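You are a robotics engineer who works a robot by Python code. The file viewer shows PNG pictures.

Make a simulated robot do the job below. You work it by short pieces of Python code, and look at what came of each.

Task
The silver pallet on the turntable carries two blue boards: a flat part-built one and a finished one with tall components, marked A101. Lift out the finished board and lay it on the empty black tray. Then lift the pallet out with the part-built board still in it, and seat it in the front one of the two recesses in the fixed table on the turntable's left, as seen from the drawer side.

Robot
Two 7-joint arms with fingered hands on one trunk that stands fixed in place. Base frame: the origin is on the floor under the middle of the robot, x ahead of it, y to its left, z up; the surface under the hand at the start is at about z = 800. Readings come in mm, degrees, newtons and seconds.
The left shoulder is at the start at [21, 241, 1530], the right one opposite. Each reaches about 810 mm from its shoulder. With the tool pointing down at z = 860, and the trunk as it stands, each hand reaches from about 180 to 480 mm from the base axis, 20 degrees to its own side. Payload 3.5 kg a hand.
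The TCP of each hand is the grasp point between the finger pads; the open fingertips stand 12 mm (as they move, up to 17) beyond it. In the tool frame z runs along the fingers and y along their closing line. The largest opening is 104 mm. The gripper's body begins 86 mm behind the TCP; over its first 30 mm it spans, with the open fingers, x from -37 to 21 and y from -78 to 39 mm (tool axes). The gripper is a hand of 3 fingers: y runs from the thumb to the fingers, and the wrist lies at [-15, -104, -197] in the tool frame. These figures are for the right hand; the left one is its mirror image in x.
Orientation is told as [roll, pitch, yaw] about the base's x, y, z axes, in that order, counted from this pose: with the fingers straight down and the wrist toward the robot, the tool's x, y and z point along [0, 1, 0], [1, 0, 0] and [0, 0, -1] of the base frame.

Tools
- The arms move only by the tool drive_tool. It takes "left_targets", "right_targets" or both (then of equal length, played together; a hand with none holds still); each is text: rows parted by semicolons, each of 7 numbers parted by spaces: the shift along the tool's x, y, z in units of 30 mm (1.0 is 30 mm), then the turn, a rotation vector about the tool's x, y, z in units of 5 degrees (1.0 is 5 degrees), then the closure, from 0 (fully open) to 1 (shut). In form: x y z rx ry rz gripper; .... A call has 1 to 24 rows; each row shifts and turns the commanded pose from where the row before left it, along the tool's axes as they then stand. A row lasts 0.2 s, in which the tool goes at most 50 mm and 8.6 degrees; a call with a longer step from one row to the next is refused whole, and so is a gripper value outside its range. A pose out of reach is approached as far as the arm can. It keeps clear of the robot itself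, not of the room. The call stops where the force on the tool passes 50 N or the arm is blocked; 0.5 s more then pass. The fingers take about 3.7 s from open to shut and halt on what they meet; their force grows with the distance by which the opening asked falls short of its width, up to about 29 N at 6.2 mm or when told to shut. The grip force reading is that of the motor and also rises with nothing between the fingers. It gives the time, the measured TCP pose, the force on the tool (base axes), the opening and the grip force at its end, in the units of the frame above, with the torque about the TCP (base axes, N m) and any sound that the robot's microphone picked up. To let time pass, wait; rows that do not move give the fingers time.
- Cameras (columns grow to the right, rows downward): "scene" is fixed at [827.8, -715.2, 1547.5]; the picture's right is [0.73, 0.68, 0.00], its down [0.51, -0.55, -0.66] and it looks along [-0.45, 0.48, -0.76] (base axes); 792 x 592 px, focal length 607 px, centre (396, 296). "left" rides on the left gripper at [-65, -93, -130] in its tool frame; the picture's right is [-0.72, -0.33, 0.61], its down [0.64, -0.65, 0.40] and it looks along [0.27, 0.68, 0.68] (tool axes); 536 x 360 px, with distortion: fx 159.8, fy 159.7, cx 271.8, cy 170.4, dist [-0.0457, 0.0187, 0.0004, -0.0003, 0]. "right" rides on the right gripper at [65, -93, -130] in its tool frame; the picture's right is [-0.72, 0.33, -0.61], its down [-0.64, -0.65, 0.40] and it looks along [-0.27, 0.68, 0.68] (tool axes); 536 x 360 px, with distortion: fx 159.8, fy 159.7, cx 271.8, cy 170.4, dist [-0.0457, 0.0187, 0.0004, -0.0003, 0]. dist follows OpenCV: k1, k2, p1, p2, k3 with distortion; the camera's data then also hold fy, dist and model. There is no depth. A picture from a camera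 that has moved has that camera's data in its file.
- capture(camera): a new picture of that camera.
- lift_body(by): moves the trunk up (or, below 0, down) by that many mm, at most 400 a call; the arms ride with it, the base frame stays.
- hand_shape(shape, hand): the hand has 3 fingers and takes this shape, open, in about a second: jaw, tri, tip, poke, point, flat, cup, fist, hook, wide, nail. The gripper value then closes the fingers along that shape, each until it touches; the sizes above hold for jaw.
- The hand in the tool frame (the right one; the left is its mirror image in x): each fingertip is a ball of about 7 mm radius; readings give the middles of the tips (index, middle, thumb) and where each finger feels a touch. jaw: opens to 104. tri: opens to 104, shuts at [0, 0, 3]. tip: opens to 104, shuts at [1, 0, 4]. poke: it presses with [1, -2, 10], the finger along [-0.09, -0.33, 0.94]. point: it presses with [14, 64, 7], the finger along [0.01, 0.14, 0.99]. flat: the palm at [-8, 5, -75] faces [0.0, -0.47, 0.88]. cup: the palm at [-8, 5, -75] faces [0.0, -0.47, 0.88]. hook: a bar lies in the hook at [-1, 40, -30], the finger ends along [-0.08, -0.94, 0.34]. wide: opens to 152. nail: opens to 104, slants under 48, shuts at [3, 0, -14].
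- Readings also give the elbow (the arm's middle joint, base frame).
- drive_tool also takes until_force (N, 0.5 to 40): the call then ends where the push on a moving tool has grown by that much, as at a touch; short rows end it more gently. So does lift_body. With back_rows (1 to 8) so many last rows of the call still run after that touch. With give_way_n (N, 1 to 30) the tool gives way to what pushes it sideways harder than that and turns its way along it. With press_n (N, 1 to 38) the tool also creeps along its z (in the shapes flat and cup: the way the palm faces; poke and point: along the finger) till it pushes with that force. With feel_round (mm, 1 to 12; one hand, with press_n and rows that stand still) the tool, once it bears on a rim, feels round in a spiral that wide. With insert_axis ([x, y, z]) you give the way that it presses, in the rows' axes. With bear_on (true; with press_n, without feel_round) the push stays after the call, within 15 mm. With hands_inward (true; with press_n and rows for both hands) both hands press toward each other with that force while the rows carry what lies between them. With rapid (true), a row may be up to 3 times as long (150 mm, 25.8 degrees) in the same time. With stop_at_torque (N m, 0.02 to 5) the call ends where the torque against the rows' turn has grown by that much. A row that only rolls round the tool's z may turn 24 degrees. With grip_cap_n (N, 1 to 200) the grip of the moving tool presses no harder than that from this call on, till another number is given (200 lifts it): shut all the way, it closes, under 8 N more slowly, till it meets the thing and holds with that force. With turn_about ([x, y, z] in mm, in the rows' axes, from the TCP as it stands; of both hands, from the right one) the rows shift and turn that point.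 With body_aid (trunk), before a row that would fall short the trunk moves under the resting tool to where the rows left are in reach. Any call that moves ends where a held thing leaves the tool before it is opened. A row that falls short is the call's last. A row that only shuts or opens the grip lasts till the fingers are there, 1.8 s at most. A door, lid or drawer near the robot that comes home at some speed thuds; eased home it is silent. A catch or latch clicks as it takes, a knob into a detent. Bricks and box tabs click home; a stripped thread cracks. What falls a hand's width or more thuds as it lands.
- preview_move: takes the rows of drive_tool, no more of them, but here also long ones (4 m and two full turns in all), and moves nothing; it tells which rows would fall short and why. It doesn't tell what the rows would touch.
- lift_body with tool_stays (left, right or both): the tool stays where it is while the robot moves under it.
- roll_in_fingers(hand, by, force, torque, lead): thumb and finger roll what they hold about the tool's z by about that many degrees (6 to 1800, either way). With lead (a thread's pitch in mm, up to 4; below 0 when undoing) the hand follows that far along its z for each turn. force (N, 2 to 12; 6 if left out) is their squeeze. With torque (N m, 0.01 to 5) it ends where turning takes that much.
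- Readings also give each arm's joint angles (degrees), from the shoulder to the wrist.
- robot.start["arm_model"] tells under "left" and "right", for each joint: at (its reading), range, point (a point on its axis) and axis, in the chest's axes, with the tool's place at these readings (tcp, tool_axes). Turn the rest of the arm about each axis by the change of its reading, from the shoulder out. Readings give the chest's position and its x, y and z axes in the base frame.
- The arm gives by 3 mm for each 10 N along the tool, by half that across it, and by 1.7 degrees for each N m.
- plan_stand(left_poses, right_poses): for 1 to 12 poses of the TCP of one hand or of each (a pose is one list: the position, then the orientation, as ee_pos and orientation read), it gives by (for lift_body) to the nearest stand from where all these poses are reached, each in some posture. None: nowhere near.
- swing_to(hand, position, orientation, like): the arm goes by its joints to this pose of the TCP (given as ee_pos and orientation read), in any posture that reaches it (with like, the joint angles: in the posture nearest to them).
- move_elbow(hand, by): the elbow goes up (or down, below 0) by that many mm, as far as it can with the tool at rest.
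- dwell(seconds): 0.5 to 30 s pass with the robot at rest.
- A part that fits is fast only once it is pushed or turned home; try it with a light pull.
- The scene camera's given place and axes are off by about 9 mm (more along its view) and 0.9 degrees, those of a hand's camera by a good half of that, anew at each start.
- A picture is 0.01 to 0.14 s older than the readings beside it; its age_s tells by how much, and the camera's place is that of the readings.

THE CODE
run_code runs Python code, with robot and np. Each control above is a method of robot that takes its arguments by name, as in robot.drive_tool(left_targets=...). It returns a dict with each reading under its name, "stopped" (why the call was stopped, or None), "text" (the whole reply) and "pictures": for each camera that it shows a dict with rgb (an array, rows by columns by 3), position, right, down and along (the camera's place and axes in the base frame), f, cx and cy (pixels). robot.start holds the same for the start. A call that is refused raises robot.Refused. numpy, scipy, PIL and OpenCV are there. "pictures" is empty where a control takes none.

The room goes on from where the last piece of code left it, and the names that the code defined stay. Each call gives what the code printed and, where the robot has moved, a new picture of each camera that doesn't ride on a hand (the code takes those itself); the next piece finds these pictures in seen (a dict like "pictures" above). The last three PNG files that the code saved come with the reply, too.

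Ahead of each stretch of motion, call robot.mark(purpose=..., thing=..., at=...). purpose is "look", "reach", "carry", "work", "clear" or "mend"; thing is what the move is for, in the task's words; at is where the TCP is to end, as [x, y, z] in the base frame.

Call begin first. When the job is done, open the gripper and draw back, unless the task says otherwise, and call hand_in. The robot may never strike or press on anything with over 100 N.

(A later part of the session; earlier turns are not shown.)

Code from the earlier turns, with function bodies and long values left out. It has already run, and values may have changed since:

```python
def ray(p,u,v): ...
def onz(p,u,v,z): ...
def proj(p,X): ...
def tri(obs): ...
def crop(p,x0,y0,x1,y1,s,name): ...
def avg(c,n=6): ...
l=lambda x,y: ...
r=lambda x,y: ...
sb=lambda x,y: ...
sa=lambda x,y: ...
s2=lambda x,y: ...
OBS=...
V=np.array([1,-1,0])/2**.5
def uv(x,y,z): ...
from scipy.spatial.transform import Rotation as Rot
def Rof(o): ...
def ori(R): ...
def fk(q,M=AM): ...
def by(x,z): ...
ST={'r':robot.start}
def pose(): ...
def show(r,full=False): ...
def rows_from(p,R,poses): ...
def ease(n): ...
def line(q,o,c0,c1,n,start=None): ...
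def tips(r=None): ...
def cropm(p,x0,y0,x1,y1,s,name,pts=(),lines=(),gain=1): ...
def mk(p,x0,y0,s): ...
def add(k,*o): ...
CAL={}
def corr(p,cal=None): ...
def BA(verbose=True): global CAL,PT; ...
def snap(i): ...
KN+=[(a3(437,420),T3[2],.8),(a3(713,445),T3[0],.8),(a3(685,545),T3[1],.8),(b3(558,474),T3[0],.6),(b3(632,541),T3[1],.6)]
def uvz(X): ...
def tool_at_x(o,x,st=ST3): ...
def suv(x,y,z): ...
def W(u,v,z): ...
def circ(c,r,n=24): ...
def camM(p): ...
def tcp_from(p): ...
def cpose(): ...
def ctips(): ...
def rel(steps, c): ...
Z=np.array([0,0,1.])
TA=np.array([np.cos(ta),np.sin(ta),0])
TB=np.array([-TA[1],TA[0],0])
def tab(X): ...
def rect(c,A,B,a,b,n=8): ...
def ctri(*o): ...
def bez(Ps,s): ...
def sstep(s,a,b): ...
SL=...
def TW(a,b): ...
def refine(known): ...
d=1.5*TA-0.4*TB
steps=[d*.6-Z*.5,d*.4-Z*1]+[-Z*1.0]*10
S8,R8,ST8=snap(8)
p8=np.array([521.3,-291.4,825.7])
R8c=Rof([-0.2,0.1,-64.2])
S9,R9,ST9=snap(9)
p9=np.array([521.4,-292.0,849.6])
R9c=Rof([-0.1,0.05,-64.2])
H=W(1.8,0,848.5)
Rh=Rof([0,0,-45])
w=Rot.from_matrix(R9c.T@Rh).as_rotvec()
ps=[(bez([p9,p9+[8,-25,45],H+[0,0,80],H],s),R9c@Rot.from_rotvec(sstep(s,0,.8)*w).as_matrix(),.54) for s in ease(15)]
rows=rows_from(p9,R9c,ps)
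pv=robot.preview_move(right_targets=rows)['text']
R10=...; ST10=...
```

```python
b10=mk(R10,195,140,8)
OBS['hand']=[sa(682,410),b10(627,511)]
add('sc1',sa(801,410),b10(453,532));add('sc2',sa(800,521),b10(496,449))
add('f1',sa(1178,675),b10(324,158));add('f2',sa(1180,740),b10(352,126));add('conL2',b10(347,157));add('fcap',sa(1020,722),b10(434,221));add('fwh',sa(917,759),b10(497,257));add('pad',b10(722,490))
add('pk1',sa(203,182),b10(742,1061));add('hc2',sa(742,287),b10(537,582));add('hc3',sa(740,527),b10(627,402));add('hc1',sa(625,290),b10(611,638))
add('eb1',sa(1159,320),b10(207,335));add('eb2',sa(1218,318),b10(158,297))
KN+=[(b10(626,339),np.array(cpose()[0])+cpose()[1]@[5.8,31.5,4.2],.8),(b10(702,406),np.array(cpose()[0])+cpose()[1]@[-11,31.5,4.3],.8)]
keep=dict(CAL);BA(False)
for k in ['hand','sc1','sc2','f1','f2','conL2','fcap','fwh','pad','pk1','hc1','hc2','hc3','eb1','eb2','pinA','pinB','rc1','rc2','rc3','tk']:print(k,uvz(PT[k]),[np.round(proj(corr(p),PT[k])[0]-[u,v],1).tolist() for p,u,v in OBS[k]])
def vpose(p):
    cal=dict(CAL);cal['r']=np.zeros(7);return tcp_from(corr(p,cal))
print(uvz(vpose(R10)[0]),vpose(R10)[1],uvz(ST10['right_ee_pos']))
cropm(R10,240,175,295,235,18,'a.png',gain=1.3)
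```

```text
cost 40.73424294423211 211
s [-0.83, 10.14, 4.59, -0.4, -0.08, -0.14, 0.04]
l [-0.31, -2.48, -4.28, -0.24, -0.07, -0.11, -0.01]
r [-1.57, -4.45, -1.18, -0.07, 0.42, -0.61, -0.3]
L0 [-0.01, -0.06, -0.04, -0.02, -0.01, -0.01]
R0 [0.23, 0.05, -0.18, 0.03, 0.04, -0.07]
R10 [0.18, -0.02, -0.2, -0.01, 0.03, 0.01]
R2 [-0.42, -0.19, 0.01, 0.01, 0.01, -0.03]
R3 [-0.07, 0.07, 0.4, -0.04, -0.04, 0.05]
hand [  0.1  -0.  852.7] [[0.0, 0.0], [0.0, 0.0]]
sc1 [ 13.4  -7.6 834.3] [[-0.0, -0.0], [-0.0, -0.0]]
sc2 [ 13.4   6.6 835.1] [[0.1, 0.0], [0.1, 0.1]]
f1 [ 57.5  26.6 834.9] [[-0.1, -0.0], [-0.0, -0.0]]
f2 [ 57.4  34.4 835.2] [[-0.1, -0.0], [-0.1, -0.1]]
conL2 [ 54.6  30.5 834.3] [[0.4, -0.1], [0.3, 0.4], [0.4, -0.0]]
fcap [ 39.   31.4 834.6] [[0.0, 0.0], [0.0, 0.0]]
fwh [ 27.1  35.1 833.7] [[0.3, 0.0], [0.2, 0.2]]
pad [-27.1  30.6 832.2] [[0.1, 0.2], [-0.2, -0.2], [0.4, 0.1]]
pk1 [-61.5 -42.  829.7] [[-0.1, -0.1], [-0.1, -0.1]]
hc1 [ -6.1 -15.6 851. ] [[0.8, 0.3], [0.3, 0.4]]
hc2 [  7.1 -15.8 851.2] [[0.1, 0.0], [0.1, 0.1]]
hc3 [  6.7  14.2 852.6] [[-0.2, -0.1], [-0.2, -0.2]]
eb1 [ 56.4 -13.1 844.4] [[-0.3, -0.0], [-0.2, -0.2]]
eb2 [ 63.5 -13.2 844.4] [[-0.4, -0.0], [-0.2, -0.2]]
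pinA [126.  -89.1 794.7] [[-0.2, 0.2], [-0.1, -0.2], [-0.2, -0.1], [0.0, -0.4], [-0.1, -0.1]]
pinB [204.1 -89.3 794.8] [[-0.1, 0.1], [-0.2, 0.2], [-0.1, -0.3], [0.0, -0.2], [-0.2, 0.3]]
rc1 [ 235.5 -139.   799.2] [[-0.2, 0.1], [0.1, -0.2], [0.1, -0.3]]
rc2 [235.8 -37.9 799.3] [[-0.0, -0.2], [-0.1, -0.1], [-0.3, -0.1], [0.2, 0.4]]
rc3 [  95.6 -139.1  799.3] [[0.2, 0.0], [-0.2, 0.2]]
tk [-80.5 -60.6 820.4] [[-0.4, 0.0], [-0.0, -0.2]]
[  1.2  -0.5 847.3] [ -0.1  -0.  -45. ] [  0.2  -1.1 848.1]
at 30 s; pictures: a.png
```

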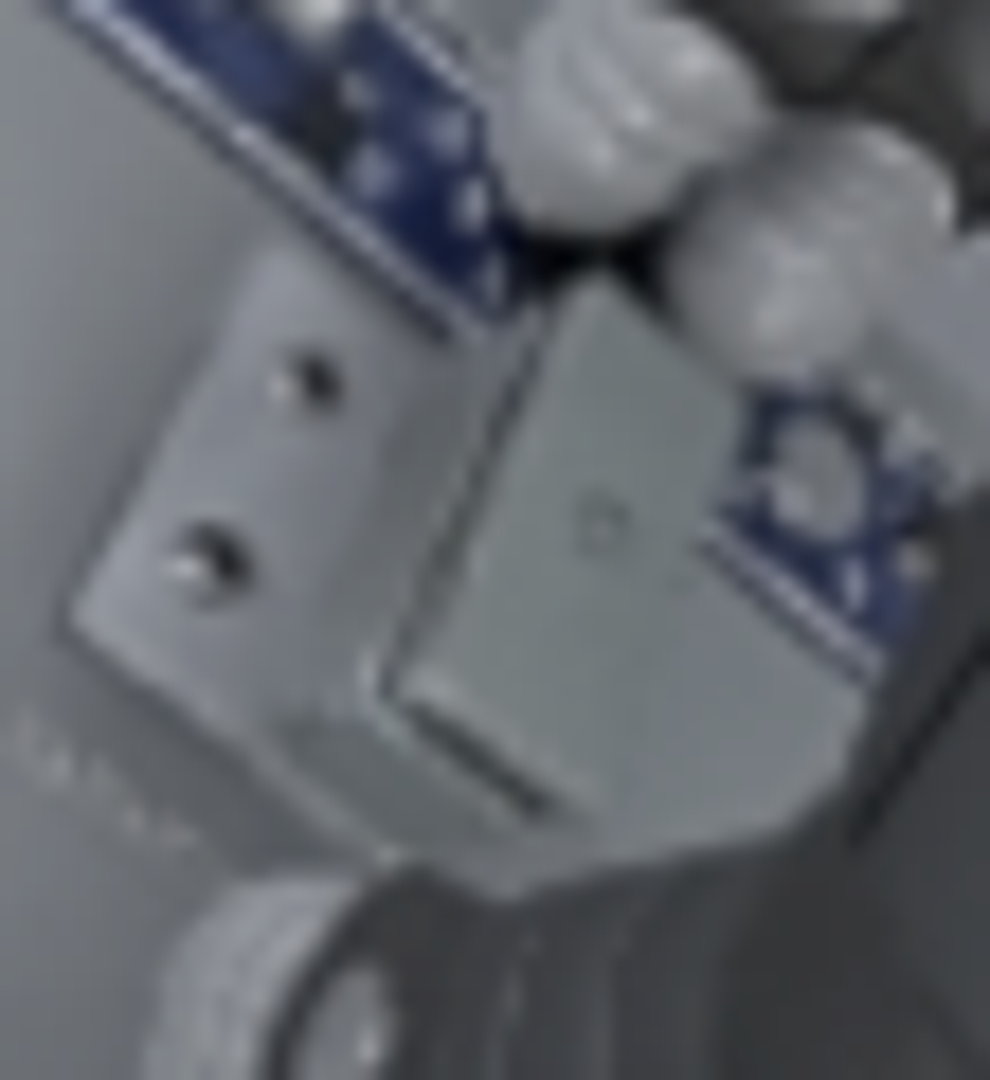

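```python
show(robot.drive_tool(right_targets='0.03 0.01 0 0 0 0 1; 0 0 0 0 0 0 1; 0 0 0 0 0 0 1; 0 0 0 0 0 0 1; 0 0 0 0 0 0 1'))
S11,R11,ST11=snap(11);print(uvz(cpose()[0]),[uvz(t) for t in ctips()])
cropm(corr(S11),285,430,425,545,9,'a.png',ctips())
cropm(corr(R11),180,130,330,300,7,'b.png',ctips())
```

```text
clock: 32.5
right_ee_pos: [590.4, -528.2, 848.7]
right_orientation: [0.2, 0.0, -44.4]
right_contact_force: [-1.2, 8.4, -0.3]
right_mean force: [0.0, 7.57, 0.02]
right_wrist_torque: [-0.05, -0.07, 0.27]
right_grip_width: 15.7
right_grasp_force: 29.2
right_shape: jaw
right_fingertips: [[4.9, 0.6, 0.0], [-10.2, 22.4, 4.9], [-4.2, -16.8, 2.1]]
right_touch: [[1.5, 1.1, -1.4], [-11.7, 17.5, 4.8], [-3.4, -11.5, 2.1]]
right_joint angles: [78.6, 65.8, -73.6, 80.3, 48.1, -66.3, 67.0]
right_elbow: [229.4, -501.7, 1077.6]
right joints allow a turn about the tool's z of: [70.0, -80.0]
trunk travel left (down, up): [-225.0, 529.0]
chest position: [70.1, -0.2, 1131.3]
chest axes: [[0.9808, -0.0001, -0.1949], [0.0, 1.0, -0.0007], [0.1949, 0.0007, 0.9808]]
stopped: None
[  5.9  -2.1 849. ] [array([ 10.8,  -1.5, 849. ]), array([ -4. ,  20.5, 844.1]), array([  1.5, -18.8, 846.8])]
at 33 s; pictures: scene, a.png, b.png
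```

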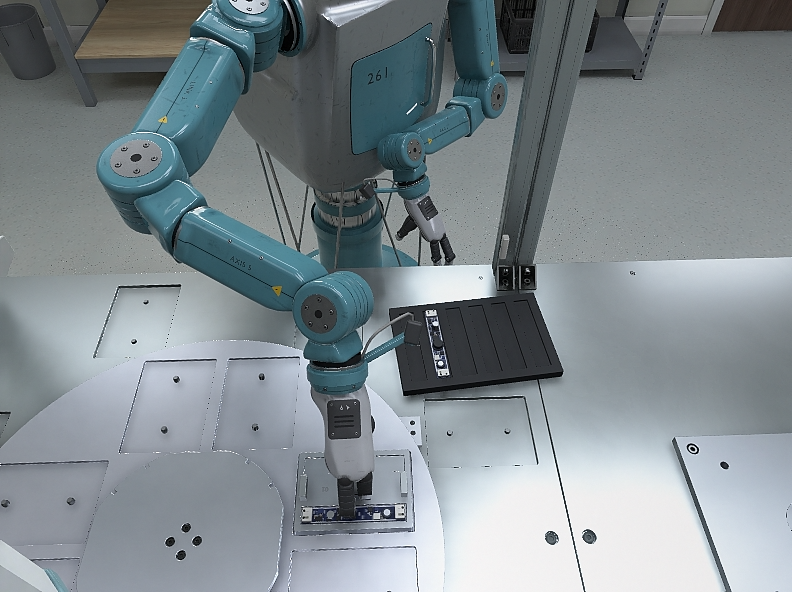

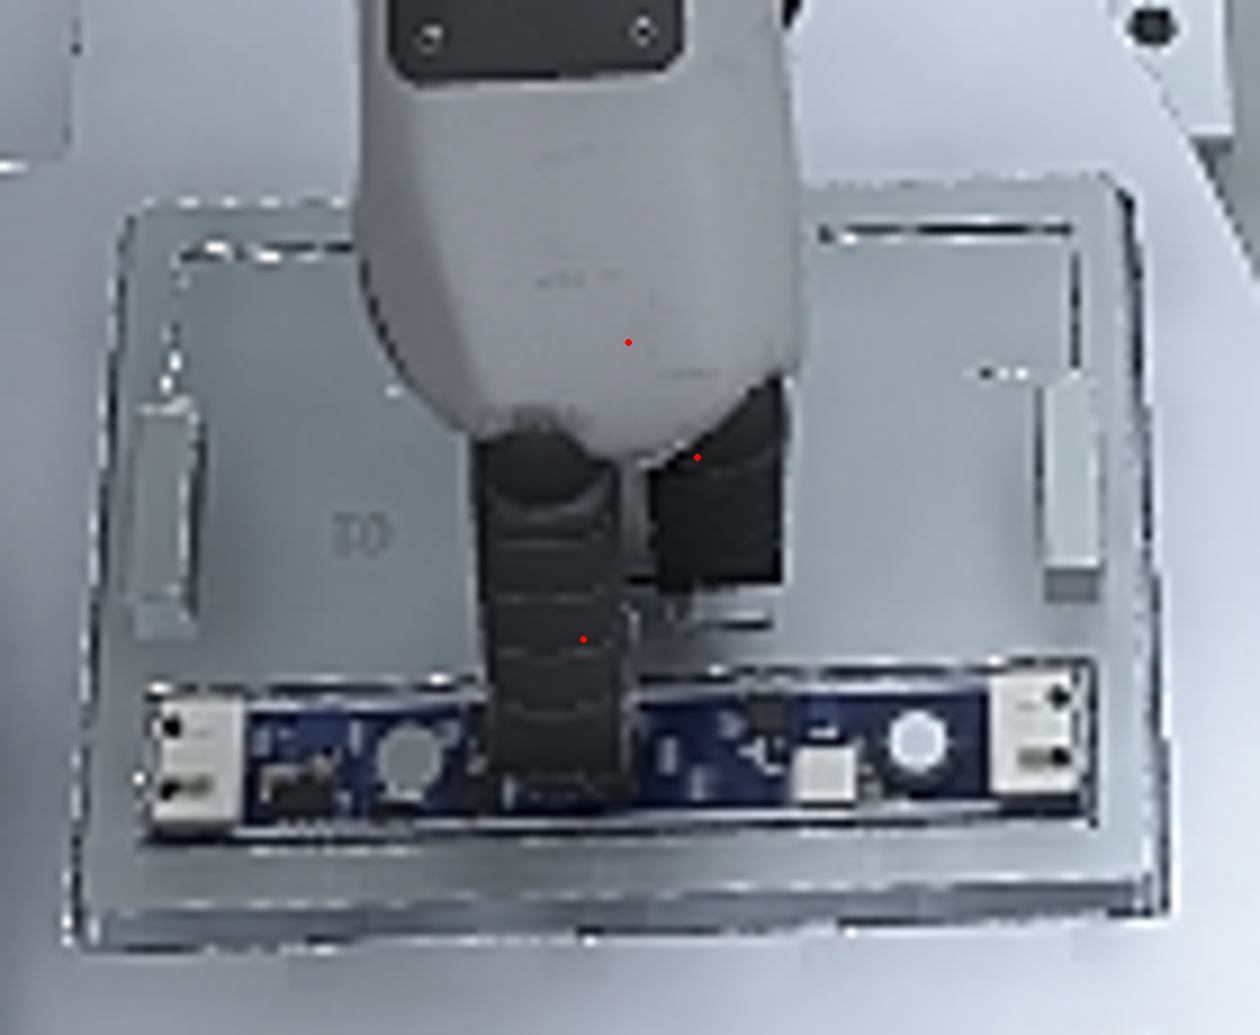

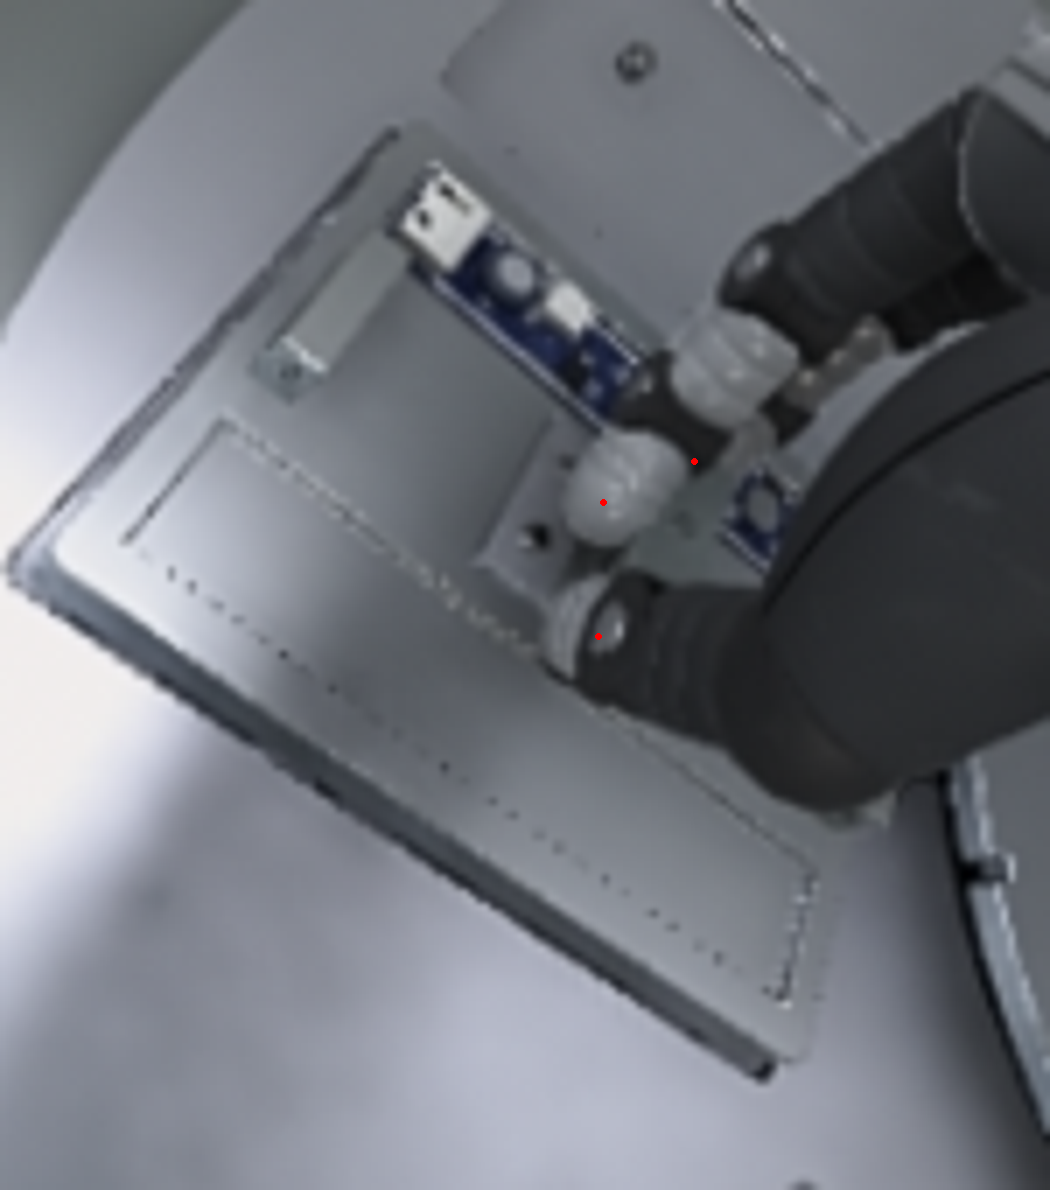

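```python
pc=W(2.2,-0.3,847.8);Rc=Rof([0,0.05,-45.05])
Rh=Rof([0,0,45])@Rot.from_rotvec([0,-np.radians(10),0]).as_matrix()
FT=np.array([-2.5,-0.5,4])
HC=W(0.1,-0.5,844.7);H=HC-Rh@FT
f0=pc+Rc@FT
ps=[(pc,Rc,.54)]
for s in ease(15):
    Q=Rof([0,0.05*(1-s),-45.05+90.05*s])@Rot.from_rotvec([0,-np.radians(10)*s,0]).as_matrix()
    ps.append((f0+s*(HC-f0)+Z*5*np.sin(np.pi*s)**.6-Q@FT,Q,.54))
rows=rows_from(pc,Rc,ps)
pv=robot.preview_move(right_targets=rows)['text'];print(pv,H,ori(Rh))
D=W(165.2,-89,0)-W(0,-0.5,0)
print(robot.preview_move(right_targets=rows_from(pc,Rc,ps+[(H+Z*30,Rh,1),(H+Z*30+D/2,Rh,1),(H+Z*30+D,Rh,1),(H-Z*25+D,Rh,1)]))['text'])
```

```text
every row is in reach
right fingertips at the last pose, as now bent (base frame): [[585.0, -528.0, 849.0], [611.0, -524.0, 847.0], [578.0, -546.0, 848.0]] [ 587.1 -531.7  848.2] [-10.   0.  45.]
every row is in reach
right fingertips at the last pose, as now bent (base frame): [[639.0, -348.0, 824.0], [665.0, -345.0, 821.0], [632.0, -367.0, 823.0]]
at 33 s; pictures: scene
```

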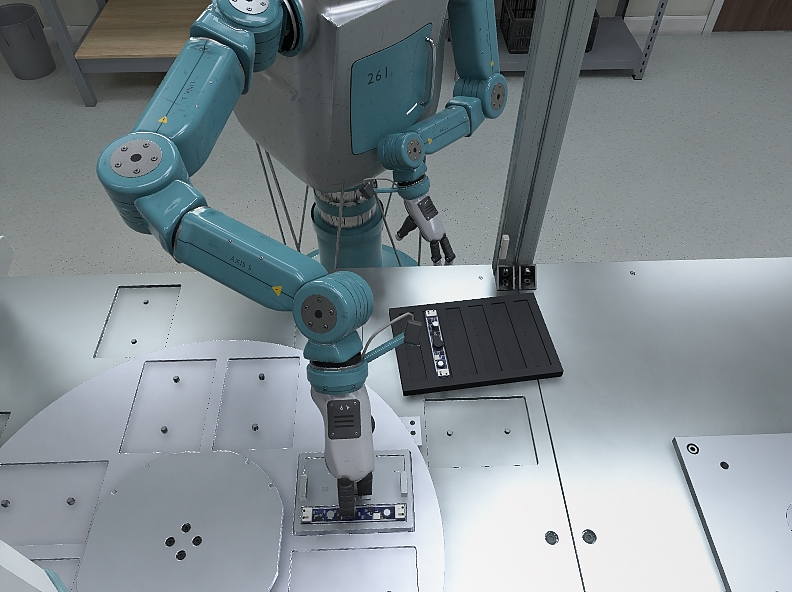

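```python
robot.mark(purpose='mend',thing='silver pallet',at=[float(x) for x in H])
r_=robot.drive_tool(right_targets='0 0 0 0 0 0 0.54; 0 0 0 0 0 0 0.54');show(r_)
pn=cpose()[0];print(uvz(pn),uvz(r_['right_ee_pos']))
ft=np.array(r_['right_fingertips'])
if ft[0,1]>27 and ft[1,1]>27 and ft[2,1]<-27 and 'right_touch' not in r_ and np.linalg.norm((pn+r_['right_ee_pos'])/2-pc)<2.5:
    show(robot.drive_tool(right_targets=rows_from(pc,Rc,ps[1:])))
S12,R12,ST12=snap(12);print(uvz(H),uvz(cpose()[0]),[uvz(t) for t in ctips()])
cropm(corr(S12),285,430,425,545,9,'a.png',ctips())
cropm(corr(R12),180,130,330,300,7,'b.png',ctips())
```

```text
clock: 35.0
right_ee_pos: [590.1, -527.7, 847.5]
right_orientation: [0.2, -0.1, -43.8]
right_contact_force: [0.0, -0.7, -0.2]
right_mean force: [-0.26, 0.82, 0.28]
right_wrist_torque: [-0.02, 0.0, -0.02]
right_grip_width: 49.6
right_grasp_force: 0.0
right_shape: jaw
right_fingertips: [[5.6, 31.9, 4.0], [-10.8, 30.9, 4.6], [-0.3, -32.4, 3.2]]
right_joint angles: [78.4, 66.1, -73.5, 81.0, 48.0, -66.2, 66.8]
right_elbow: [227.6, -505.5, 1078.2]
right joints allow a turn about the tool's z of: [70.0, -90.0]
trunk travel left (down, up): [-225.0, 529.0]
chest position: [69.7, -1.3, 1130.4]
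chest axes: [[0.9808, 0.0, -0.195], [0.0, 1.0, 0.0], [0.195, 0.0, 0.9808]]
stopped: None
[  5.6  -3.6 848.4] [  5.6  -4.3 847.5]
[  0.6  -3.7 848.2] [  5.6  -3.6 848.4] [array([ 12. ,  28.1, 844.6]), array([ -4.4,  27.5, 843.9]), array([  4.5, -36. , 845.1])]
at 35 s; pictures: scene, a.png, b.png
```

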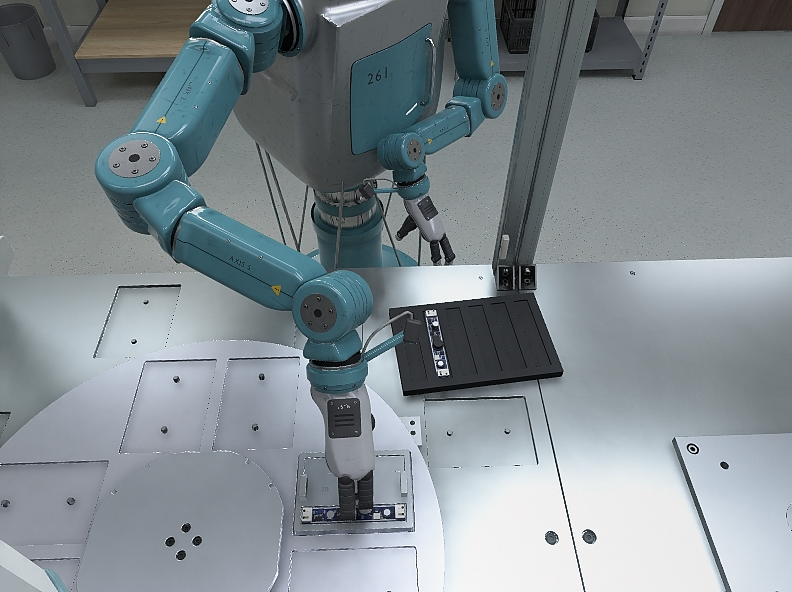

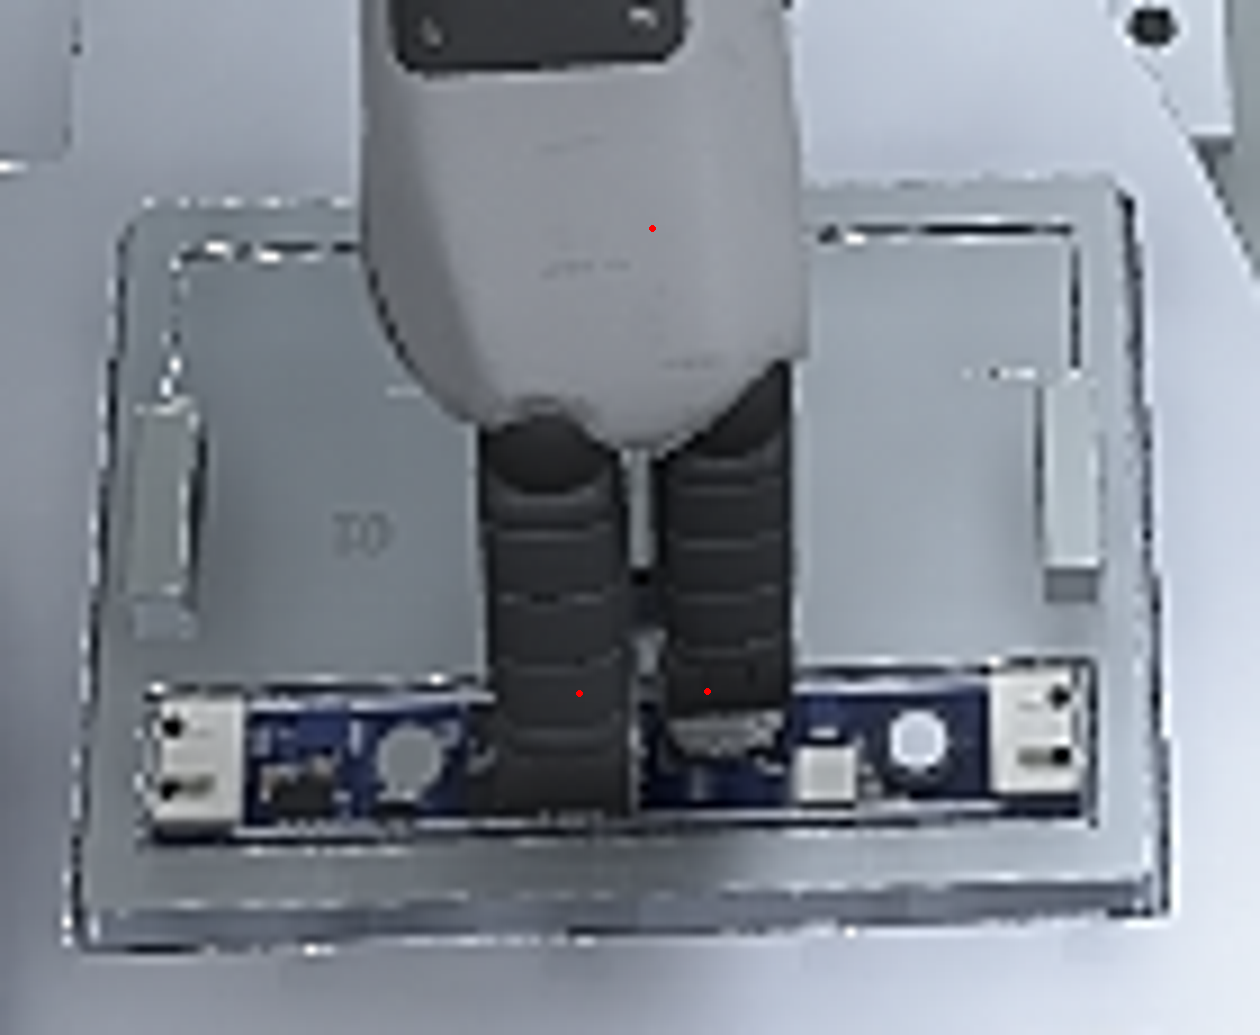

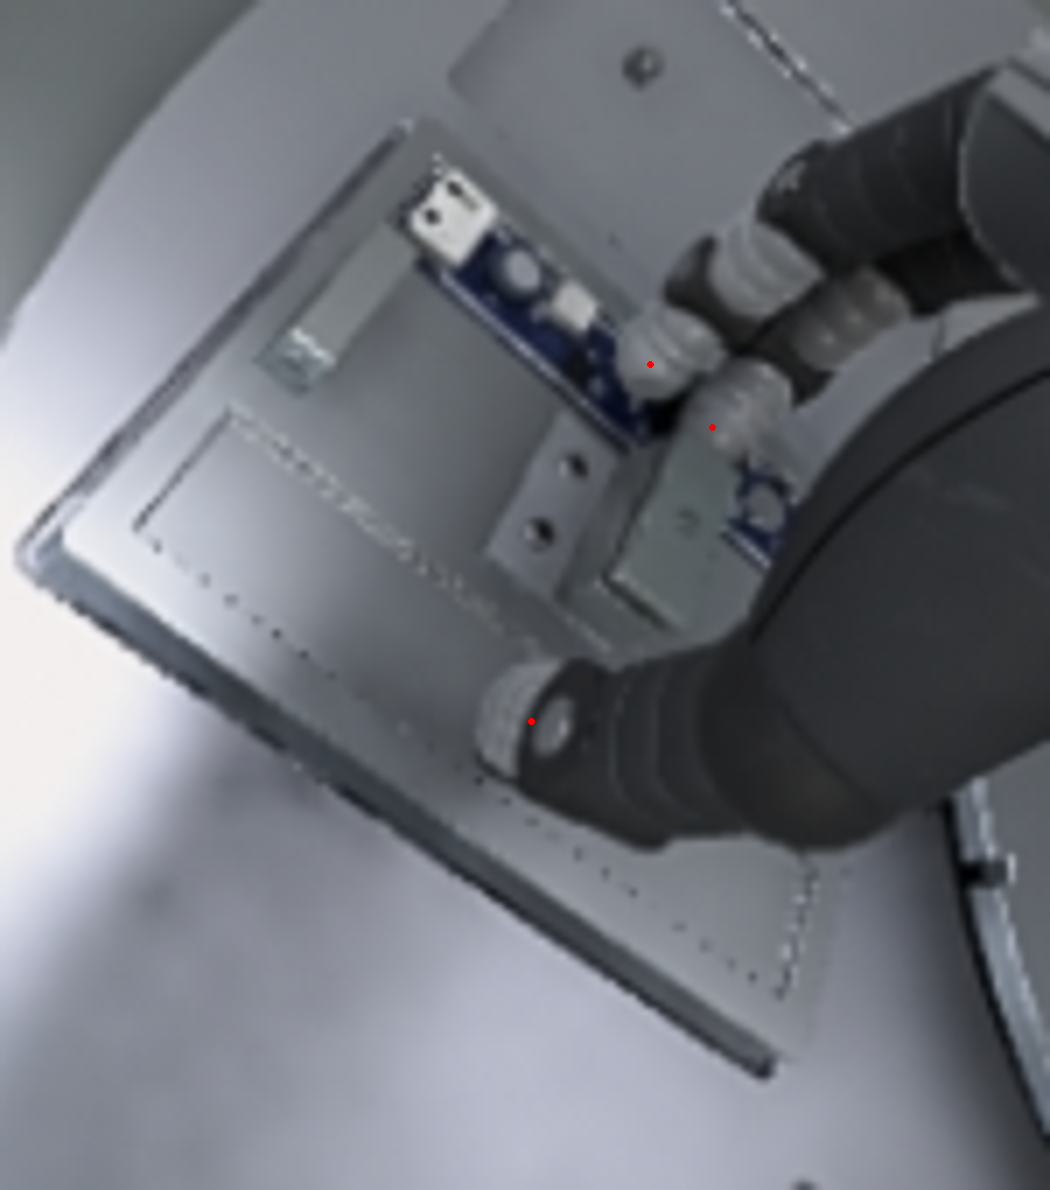

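```python
pc=W(5.6,-3.9,848.0);Rc=Rof([0.2,-0.1,-43.8])
f0=pc+Rc@FT;ps=[]
for s in ease(15):
    Q=Rof([0.2*(1-s),-0.1*(1-s),-43.8+88.8*s])@Rot.from_rotvec([0,-np.radians(10)*s,0]).as_matrix()
    ps.append((f0+min(1,3*s)*(HC-f0)+Z*5*abs(np.sin(np.pi*s))**.6-Q@FT,Q,.54))
robot.mark(purpose='mend',thing='silver pallet',at=[float(x) for x in H])
show(robot.drive_tool(right_targets=rows_from(pc,Rc,ps)))
S13,R13,ST13=snap(13);print(uvz(H),uvz(cpose()[0]),uvz(ST13['right_ee_pos']),[uvz(t) for t in ctips()])
cropm(corr(S13),285,430,425,545,9,'a.png',ctips())
cropm(corr(R13),195,140,345,310,7,'b.png',ctips())
```

```text
clock: 38.4
right_ee_pos: [587.4, -536.7, 850.7]
right_orientation: [-9.9, 0.0, 44.0]
right_contact_force: [0.0, -0.1, 0.0]
right_wrist_torque: [0.01, -0.01, -0.04]
right_grip_width: 49.0
right_grasp_force: 0.0
right_shape: jaw
right_fingertips: [[6.0, 31.0, 4.7], [-10.8, 30.9, 4.6], [-0.3, -32.4, 3.2]]
right_joint angles: [75.6, 63.3, -62.7, 51.0, 109.1, -61.1, -70.9]
right_elbow: [237.1, -503.1, 1071.5]
right joints allow a turn about the tool's z of: [180.0, -20.0]
trunk travel left (down, up): [-225.0, 529.0]
chest position: [70.5, 0.7, 1131.6]
chest axes: [[0.9809, 0.0, -0.1944], [0.0, 1.0, 0.0], [0.1944, 0.0, 0.9809]]
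stopped: None
[  0.6  -3.7 848.2] [ -2.9   1.  850.3] [ -2.7   0.1 850.7] [array([ 28.1,  -3.6, 844.7]), array([ 27.8,  12.9, 847.7]), array([-35.3,   1.4, 847.2])]
at 38 s; pictures: scene, a.png, b.png
```

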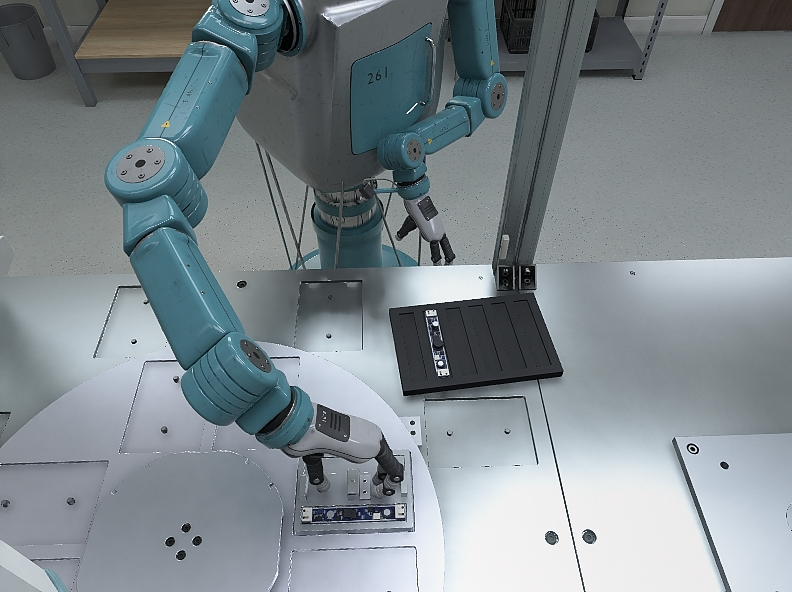

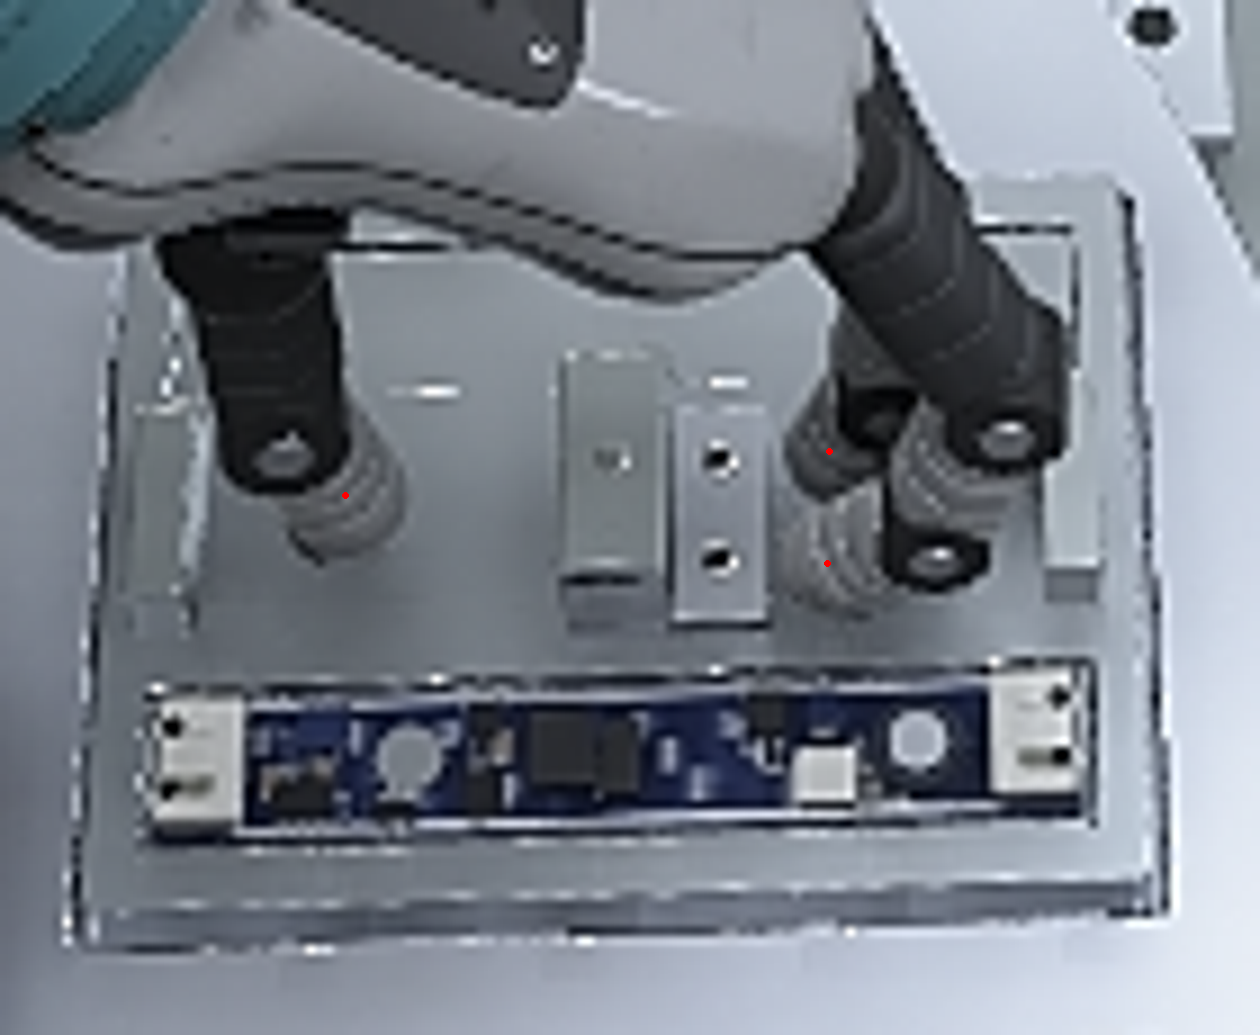

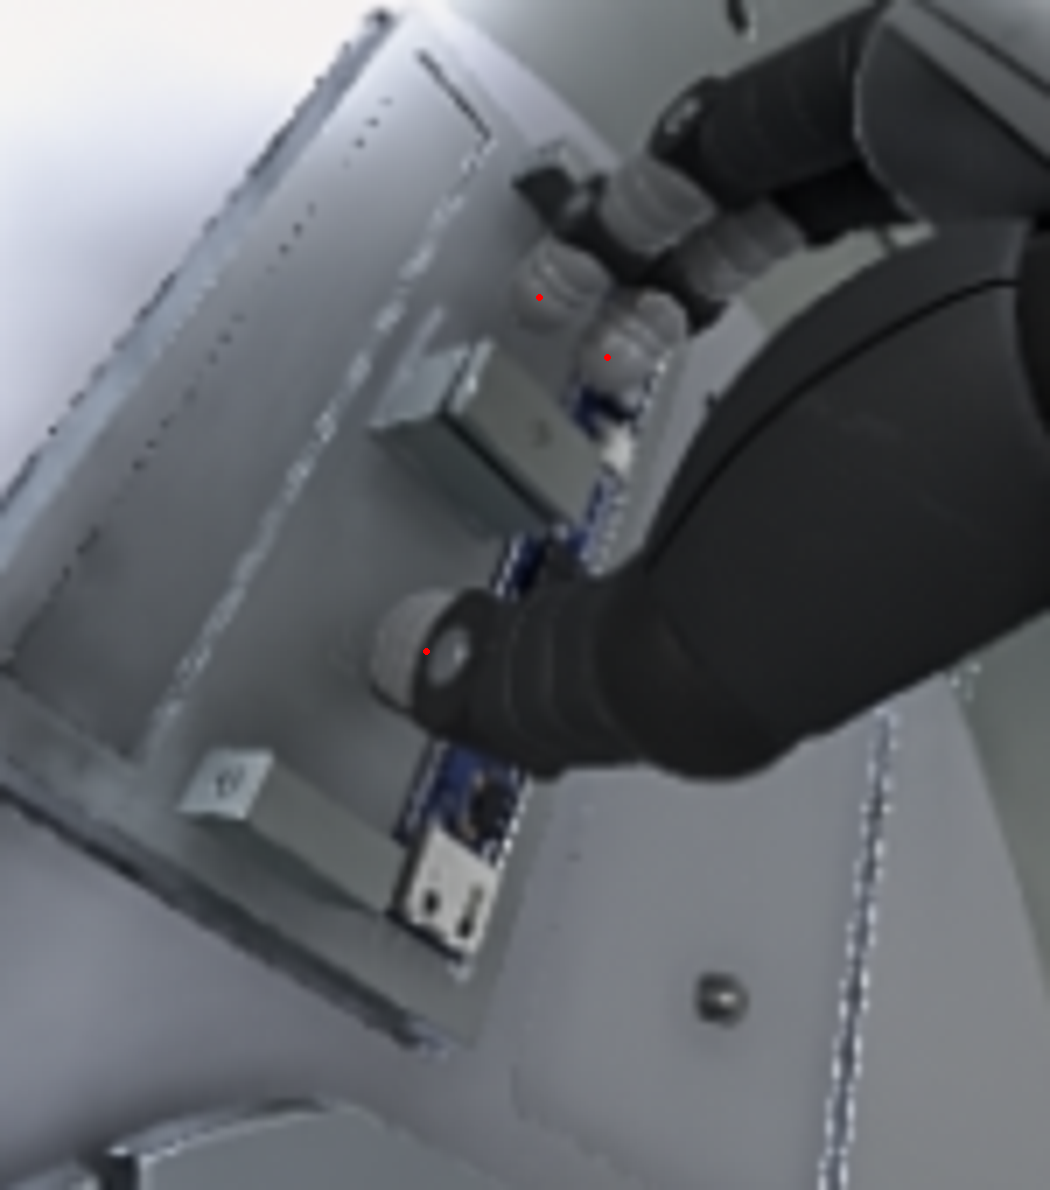

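```python
pc=W(-2.6,0.6,850.5);Rc=Rof([-9.9,0,44.0]);H=W(0.4,-3.8,848.3)
w=Rot.from_matrix(Rc.T@Rh).as_rotvec()
ps=[(pc+s*(H-pc),Rc@Rot.from_rotvec(s*w).as_matrix(),c) for s,c in [(.45,.7),(.85,.7),(1,.7)]]+[(H,Rh,1)]*3
robot.mark(purpose='reach',thing='silver pallet',at=[float(x) for x in H])
show(robot.drive_tool(right_targets=rows_from(pc,Rc,ps),grip_cap_n=24))
S14,R14,ST14=snap(14);print(uvz(H),uvz(cpose()[0]),uvz(ST14['right_ee_pos']),[uvz(t) for t in ctips()])
cropm(corr(S14),285,430,425,545,9,'a.png',ctips())
cropm(corr(R14),175,130,345,310,6,'b.png',ctips())
```

```text
clock: 40.6
right_ee_pos: [586.7, -529.9, 845.4]
right_orientation: [-9.8, -0.3, 44.6]
right_contact_force: [-1.3, 1.9, -0.2]
right_mean force: [-0.2, 0.35, 0.13]
right_wrist_torque: [0.23, -0.09, 0.07]
right_grip_width: 11.1
right_grasp_force: 24.2
right_shape: jaw
right_fingertips: [[5.8, 18.0, 4.3], [-11.5, 11.8, 4.0], [0.3, -11.9, 3.7]]
right_touch: [[9.4, 18.9, 12.1], [-11.1, 6.0, 3.3], [0.1, -8.0, 3.1]]
right_joint angles: [74.5, 63.9, -62.5, 52.9, 109.5, -60.3, -70.6]
right_elbow: [235.7, -497.0, 1066.3]
right joints allow a turn about the tool's z of: [180.0, -20.0]
trunk travel left (down, up): [-225.0, 529.0]
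chest position: [70.5, 0.8, 1131.6]
chest axes: [[0.9809, 0.0, -0.1944], [0.0, 1.0, -0.0001], [0.1944, 0.0001, 0.9809]]
stopped: None
[  0.4  -3.8 848.3] [ -0.3  -4.8 846. ] [  1.6  -5.2 845.4] [array([ 17.7,  -9.7, 840.9]), array([ 11.4,   7.2, 844.1]), array([-12.2,  -4.6, 842.3])]
at 41 s; pictures: scene, a.png, b.png
```

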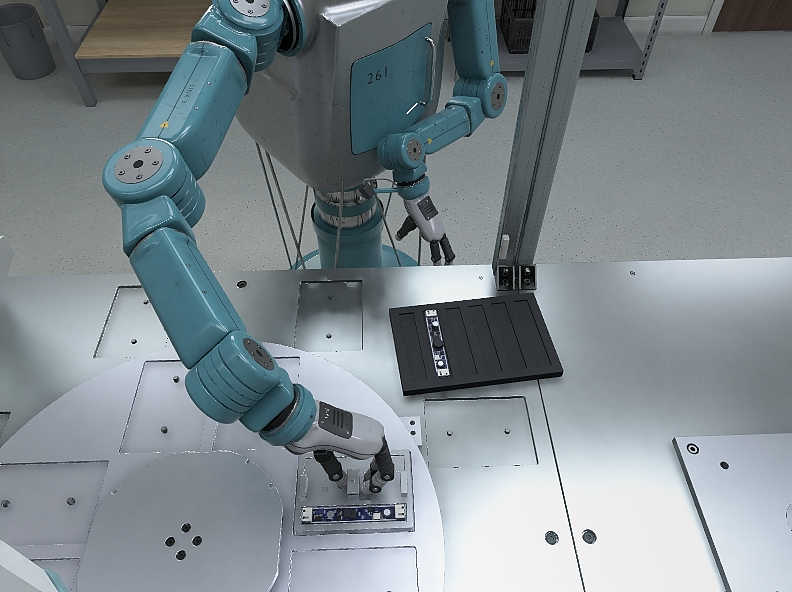

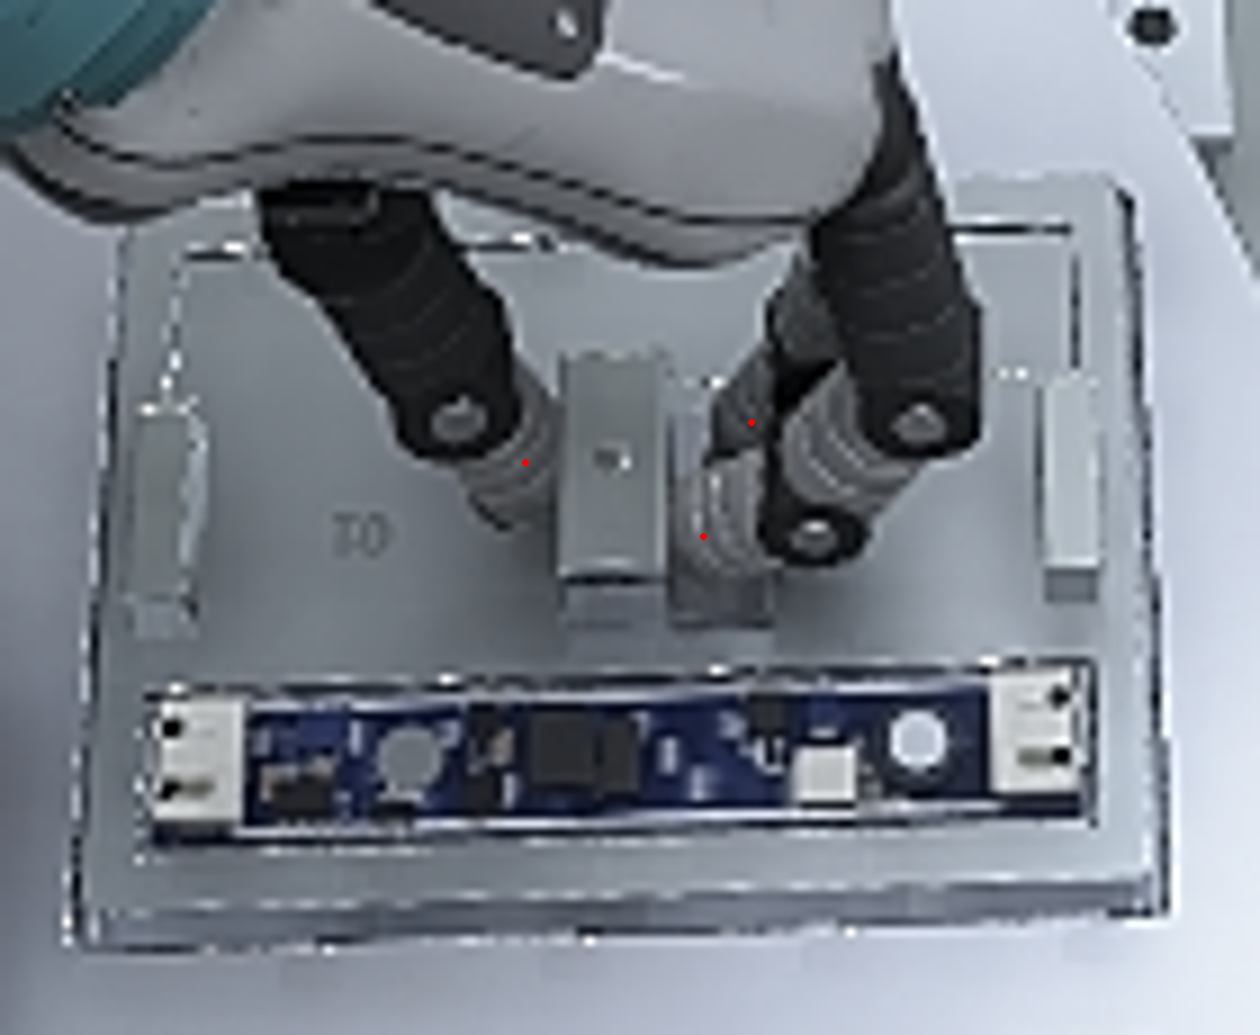

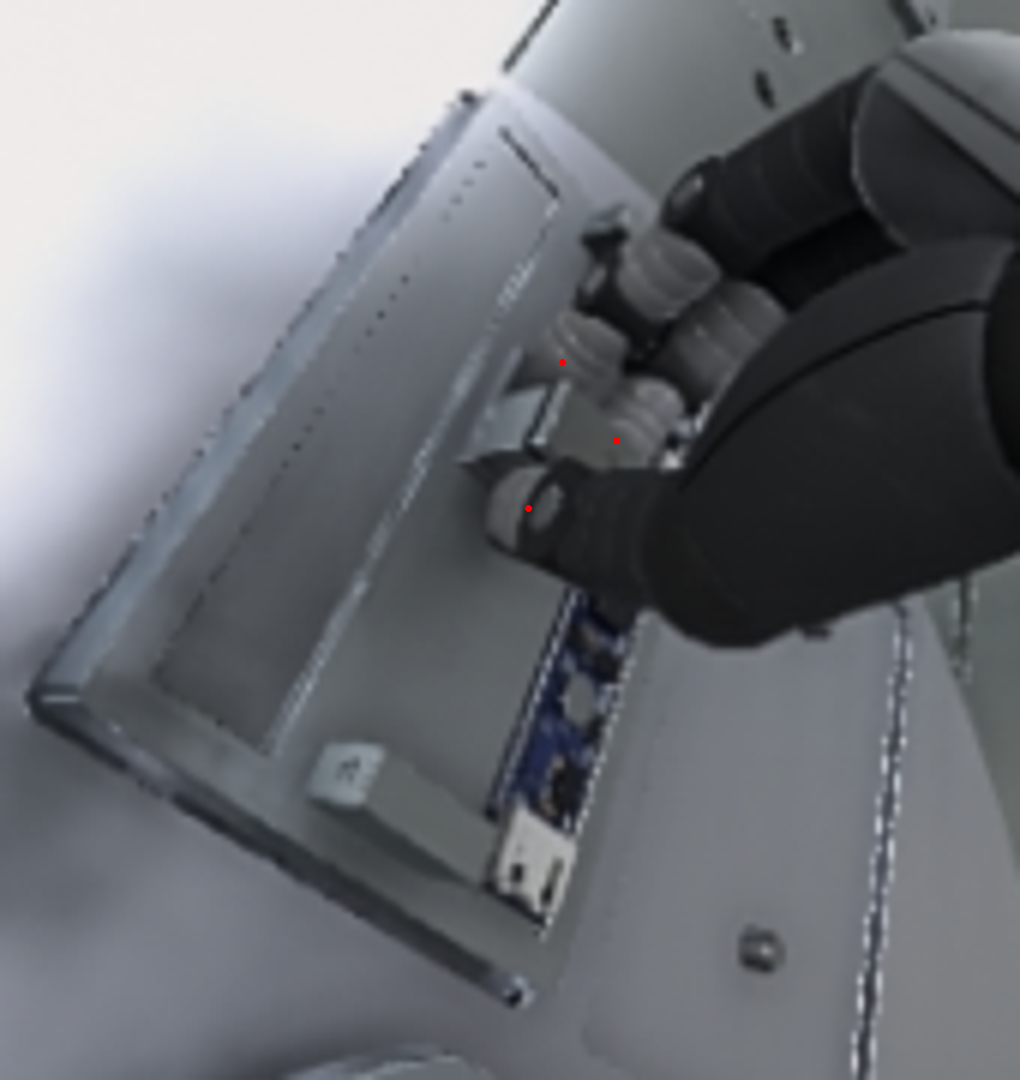

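```python
robot.mark(purpose='mend',thing='silver pallet',at=[float(x) for x in H+Z*.5])
d=Z*3.0+V*0.9
show(robot.drive_tool(right_targets=rel([d*0,d*.6,d*.4],[.77,.77,.77])))
pn=cpose()[0];print(uvz(pn),uvz(ST['r']['right_ee_pos']),[uvz(t) for t in ctips()])
S15,R15,ST15=snap(15)
cropm(corr(S15),285,430,425,545,9,'a.png',ctips())
cropm(corr(R15),175,130,345,310,6,'b.png',ctips())
```

```text
clock: 42.3
right_ee_pos: [587.9, -532.2, 850.7]
right_orientation: [-9.9, 0.0, 44.5]
right_contact_force: [-0.7, -0.5, -0.1]
right_wrist_torque: [-0.02, -0.02, 0.0]
right_grip_width: 21.8
right_grasp_force: 0.0
right_shape: jaw
right_fingertips: [[6.3, 18.9, 4.1], [-10.7, 19.0, 4.2], [0.5, -20.2, 2.1]]
right_joint angles: [75.3, 63.5, -62.6, 52.4, 108.8, -60.9, -70.2]
right_elbow: [233.9, -500.8, 1073.8]
right joints allow a turn about the tool's z of: [180.0, -20.0]
trunk travel left (down, up): [-225.0, 529.0]
chest position: [70.6, 0.7, 1131.6]
chest axes: [[0.9809, 0.0, -0.1944], [0.0, 1.0, 0.0], [0.1944, 0.0, 0.9809]]
stopped: None
[  1.6  -3.2 849.9] [  0.8  -2.7 850.7] [array([ 20.5,  -8.5, 844.8]), array([ 20.5,   8.2, 847.6]), array([-18.6,  -3.4, 847.7])]
at 42 s; pictures: scene, a.png, b.png
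```

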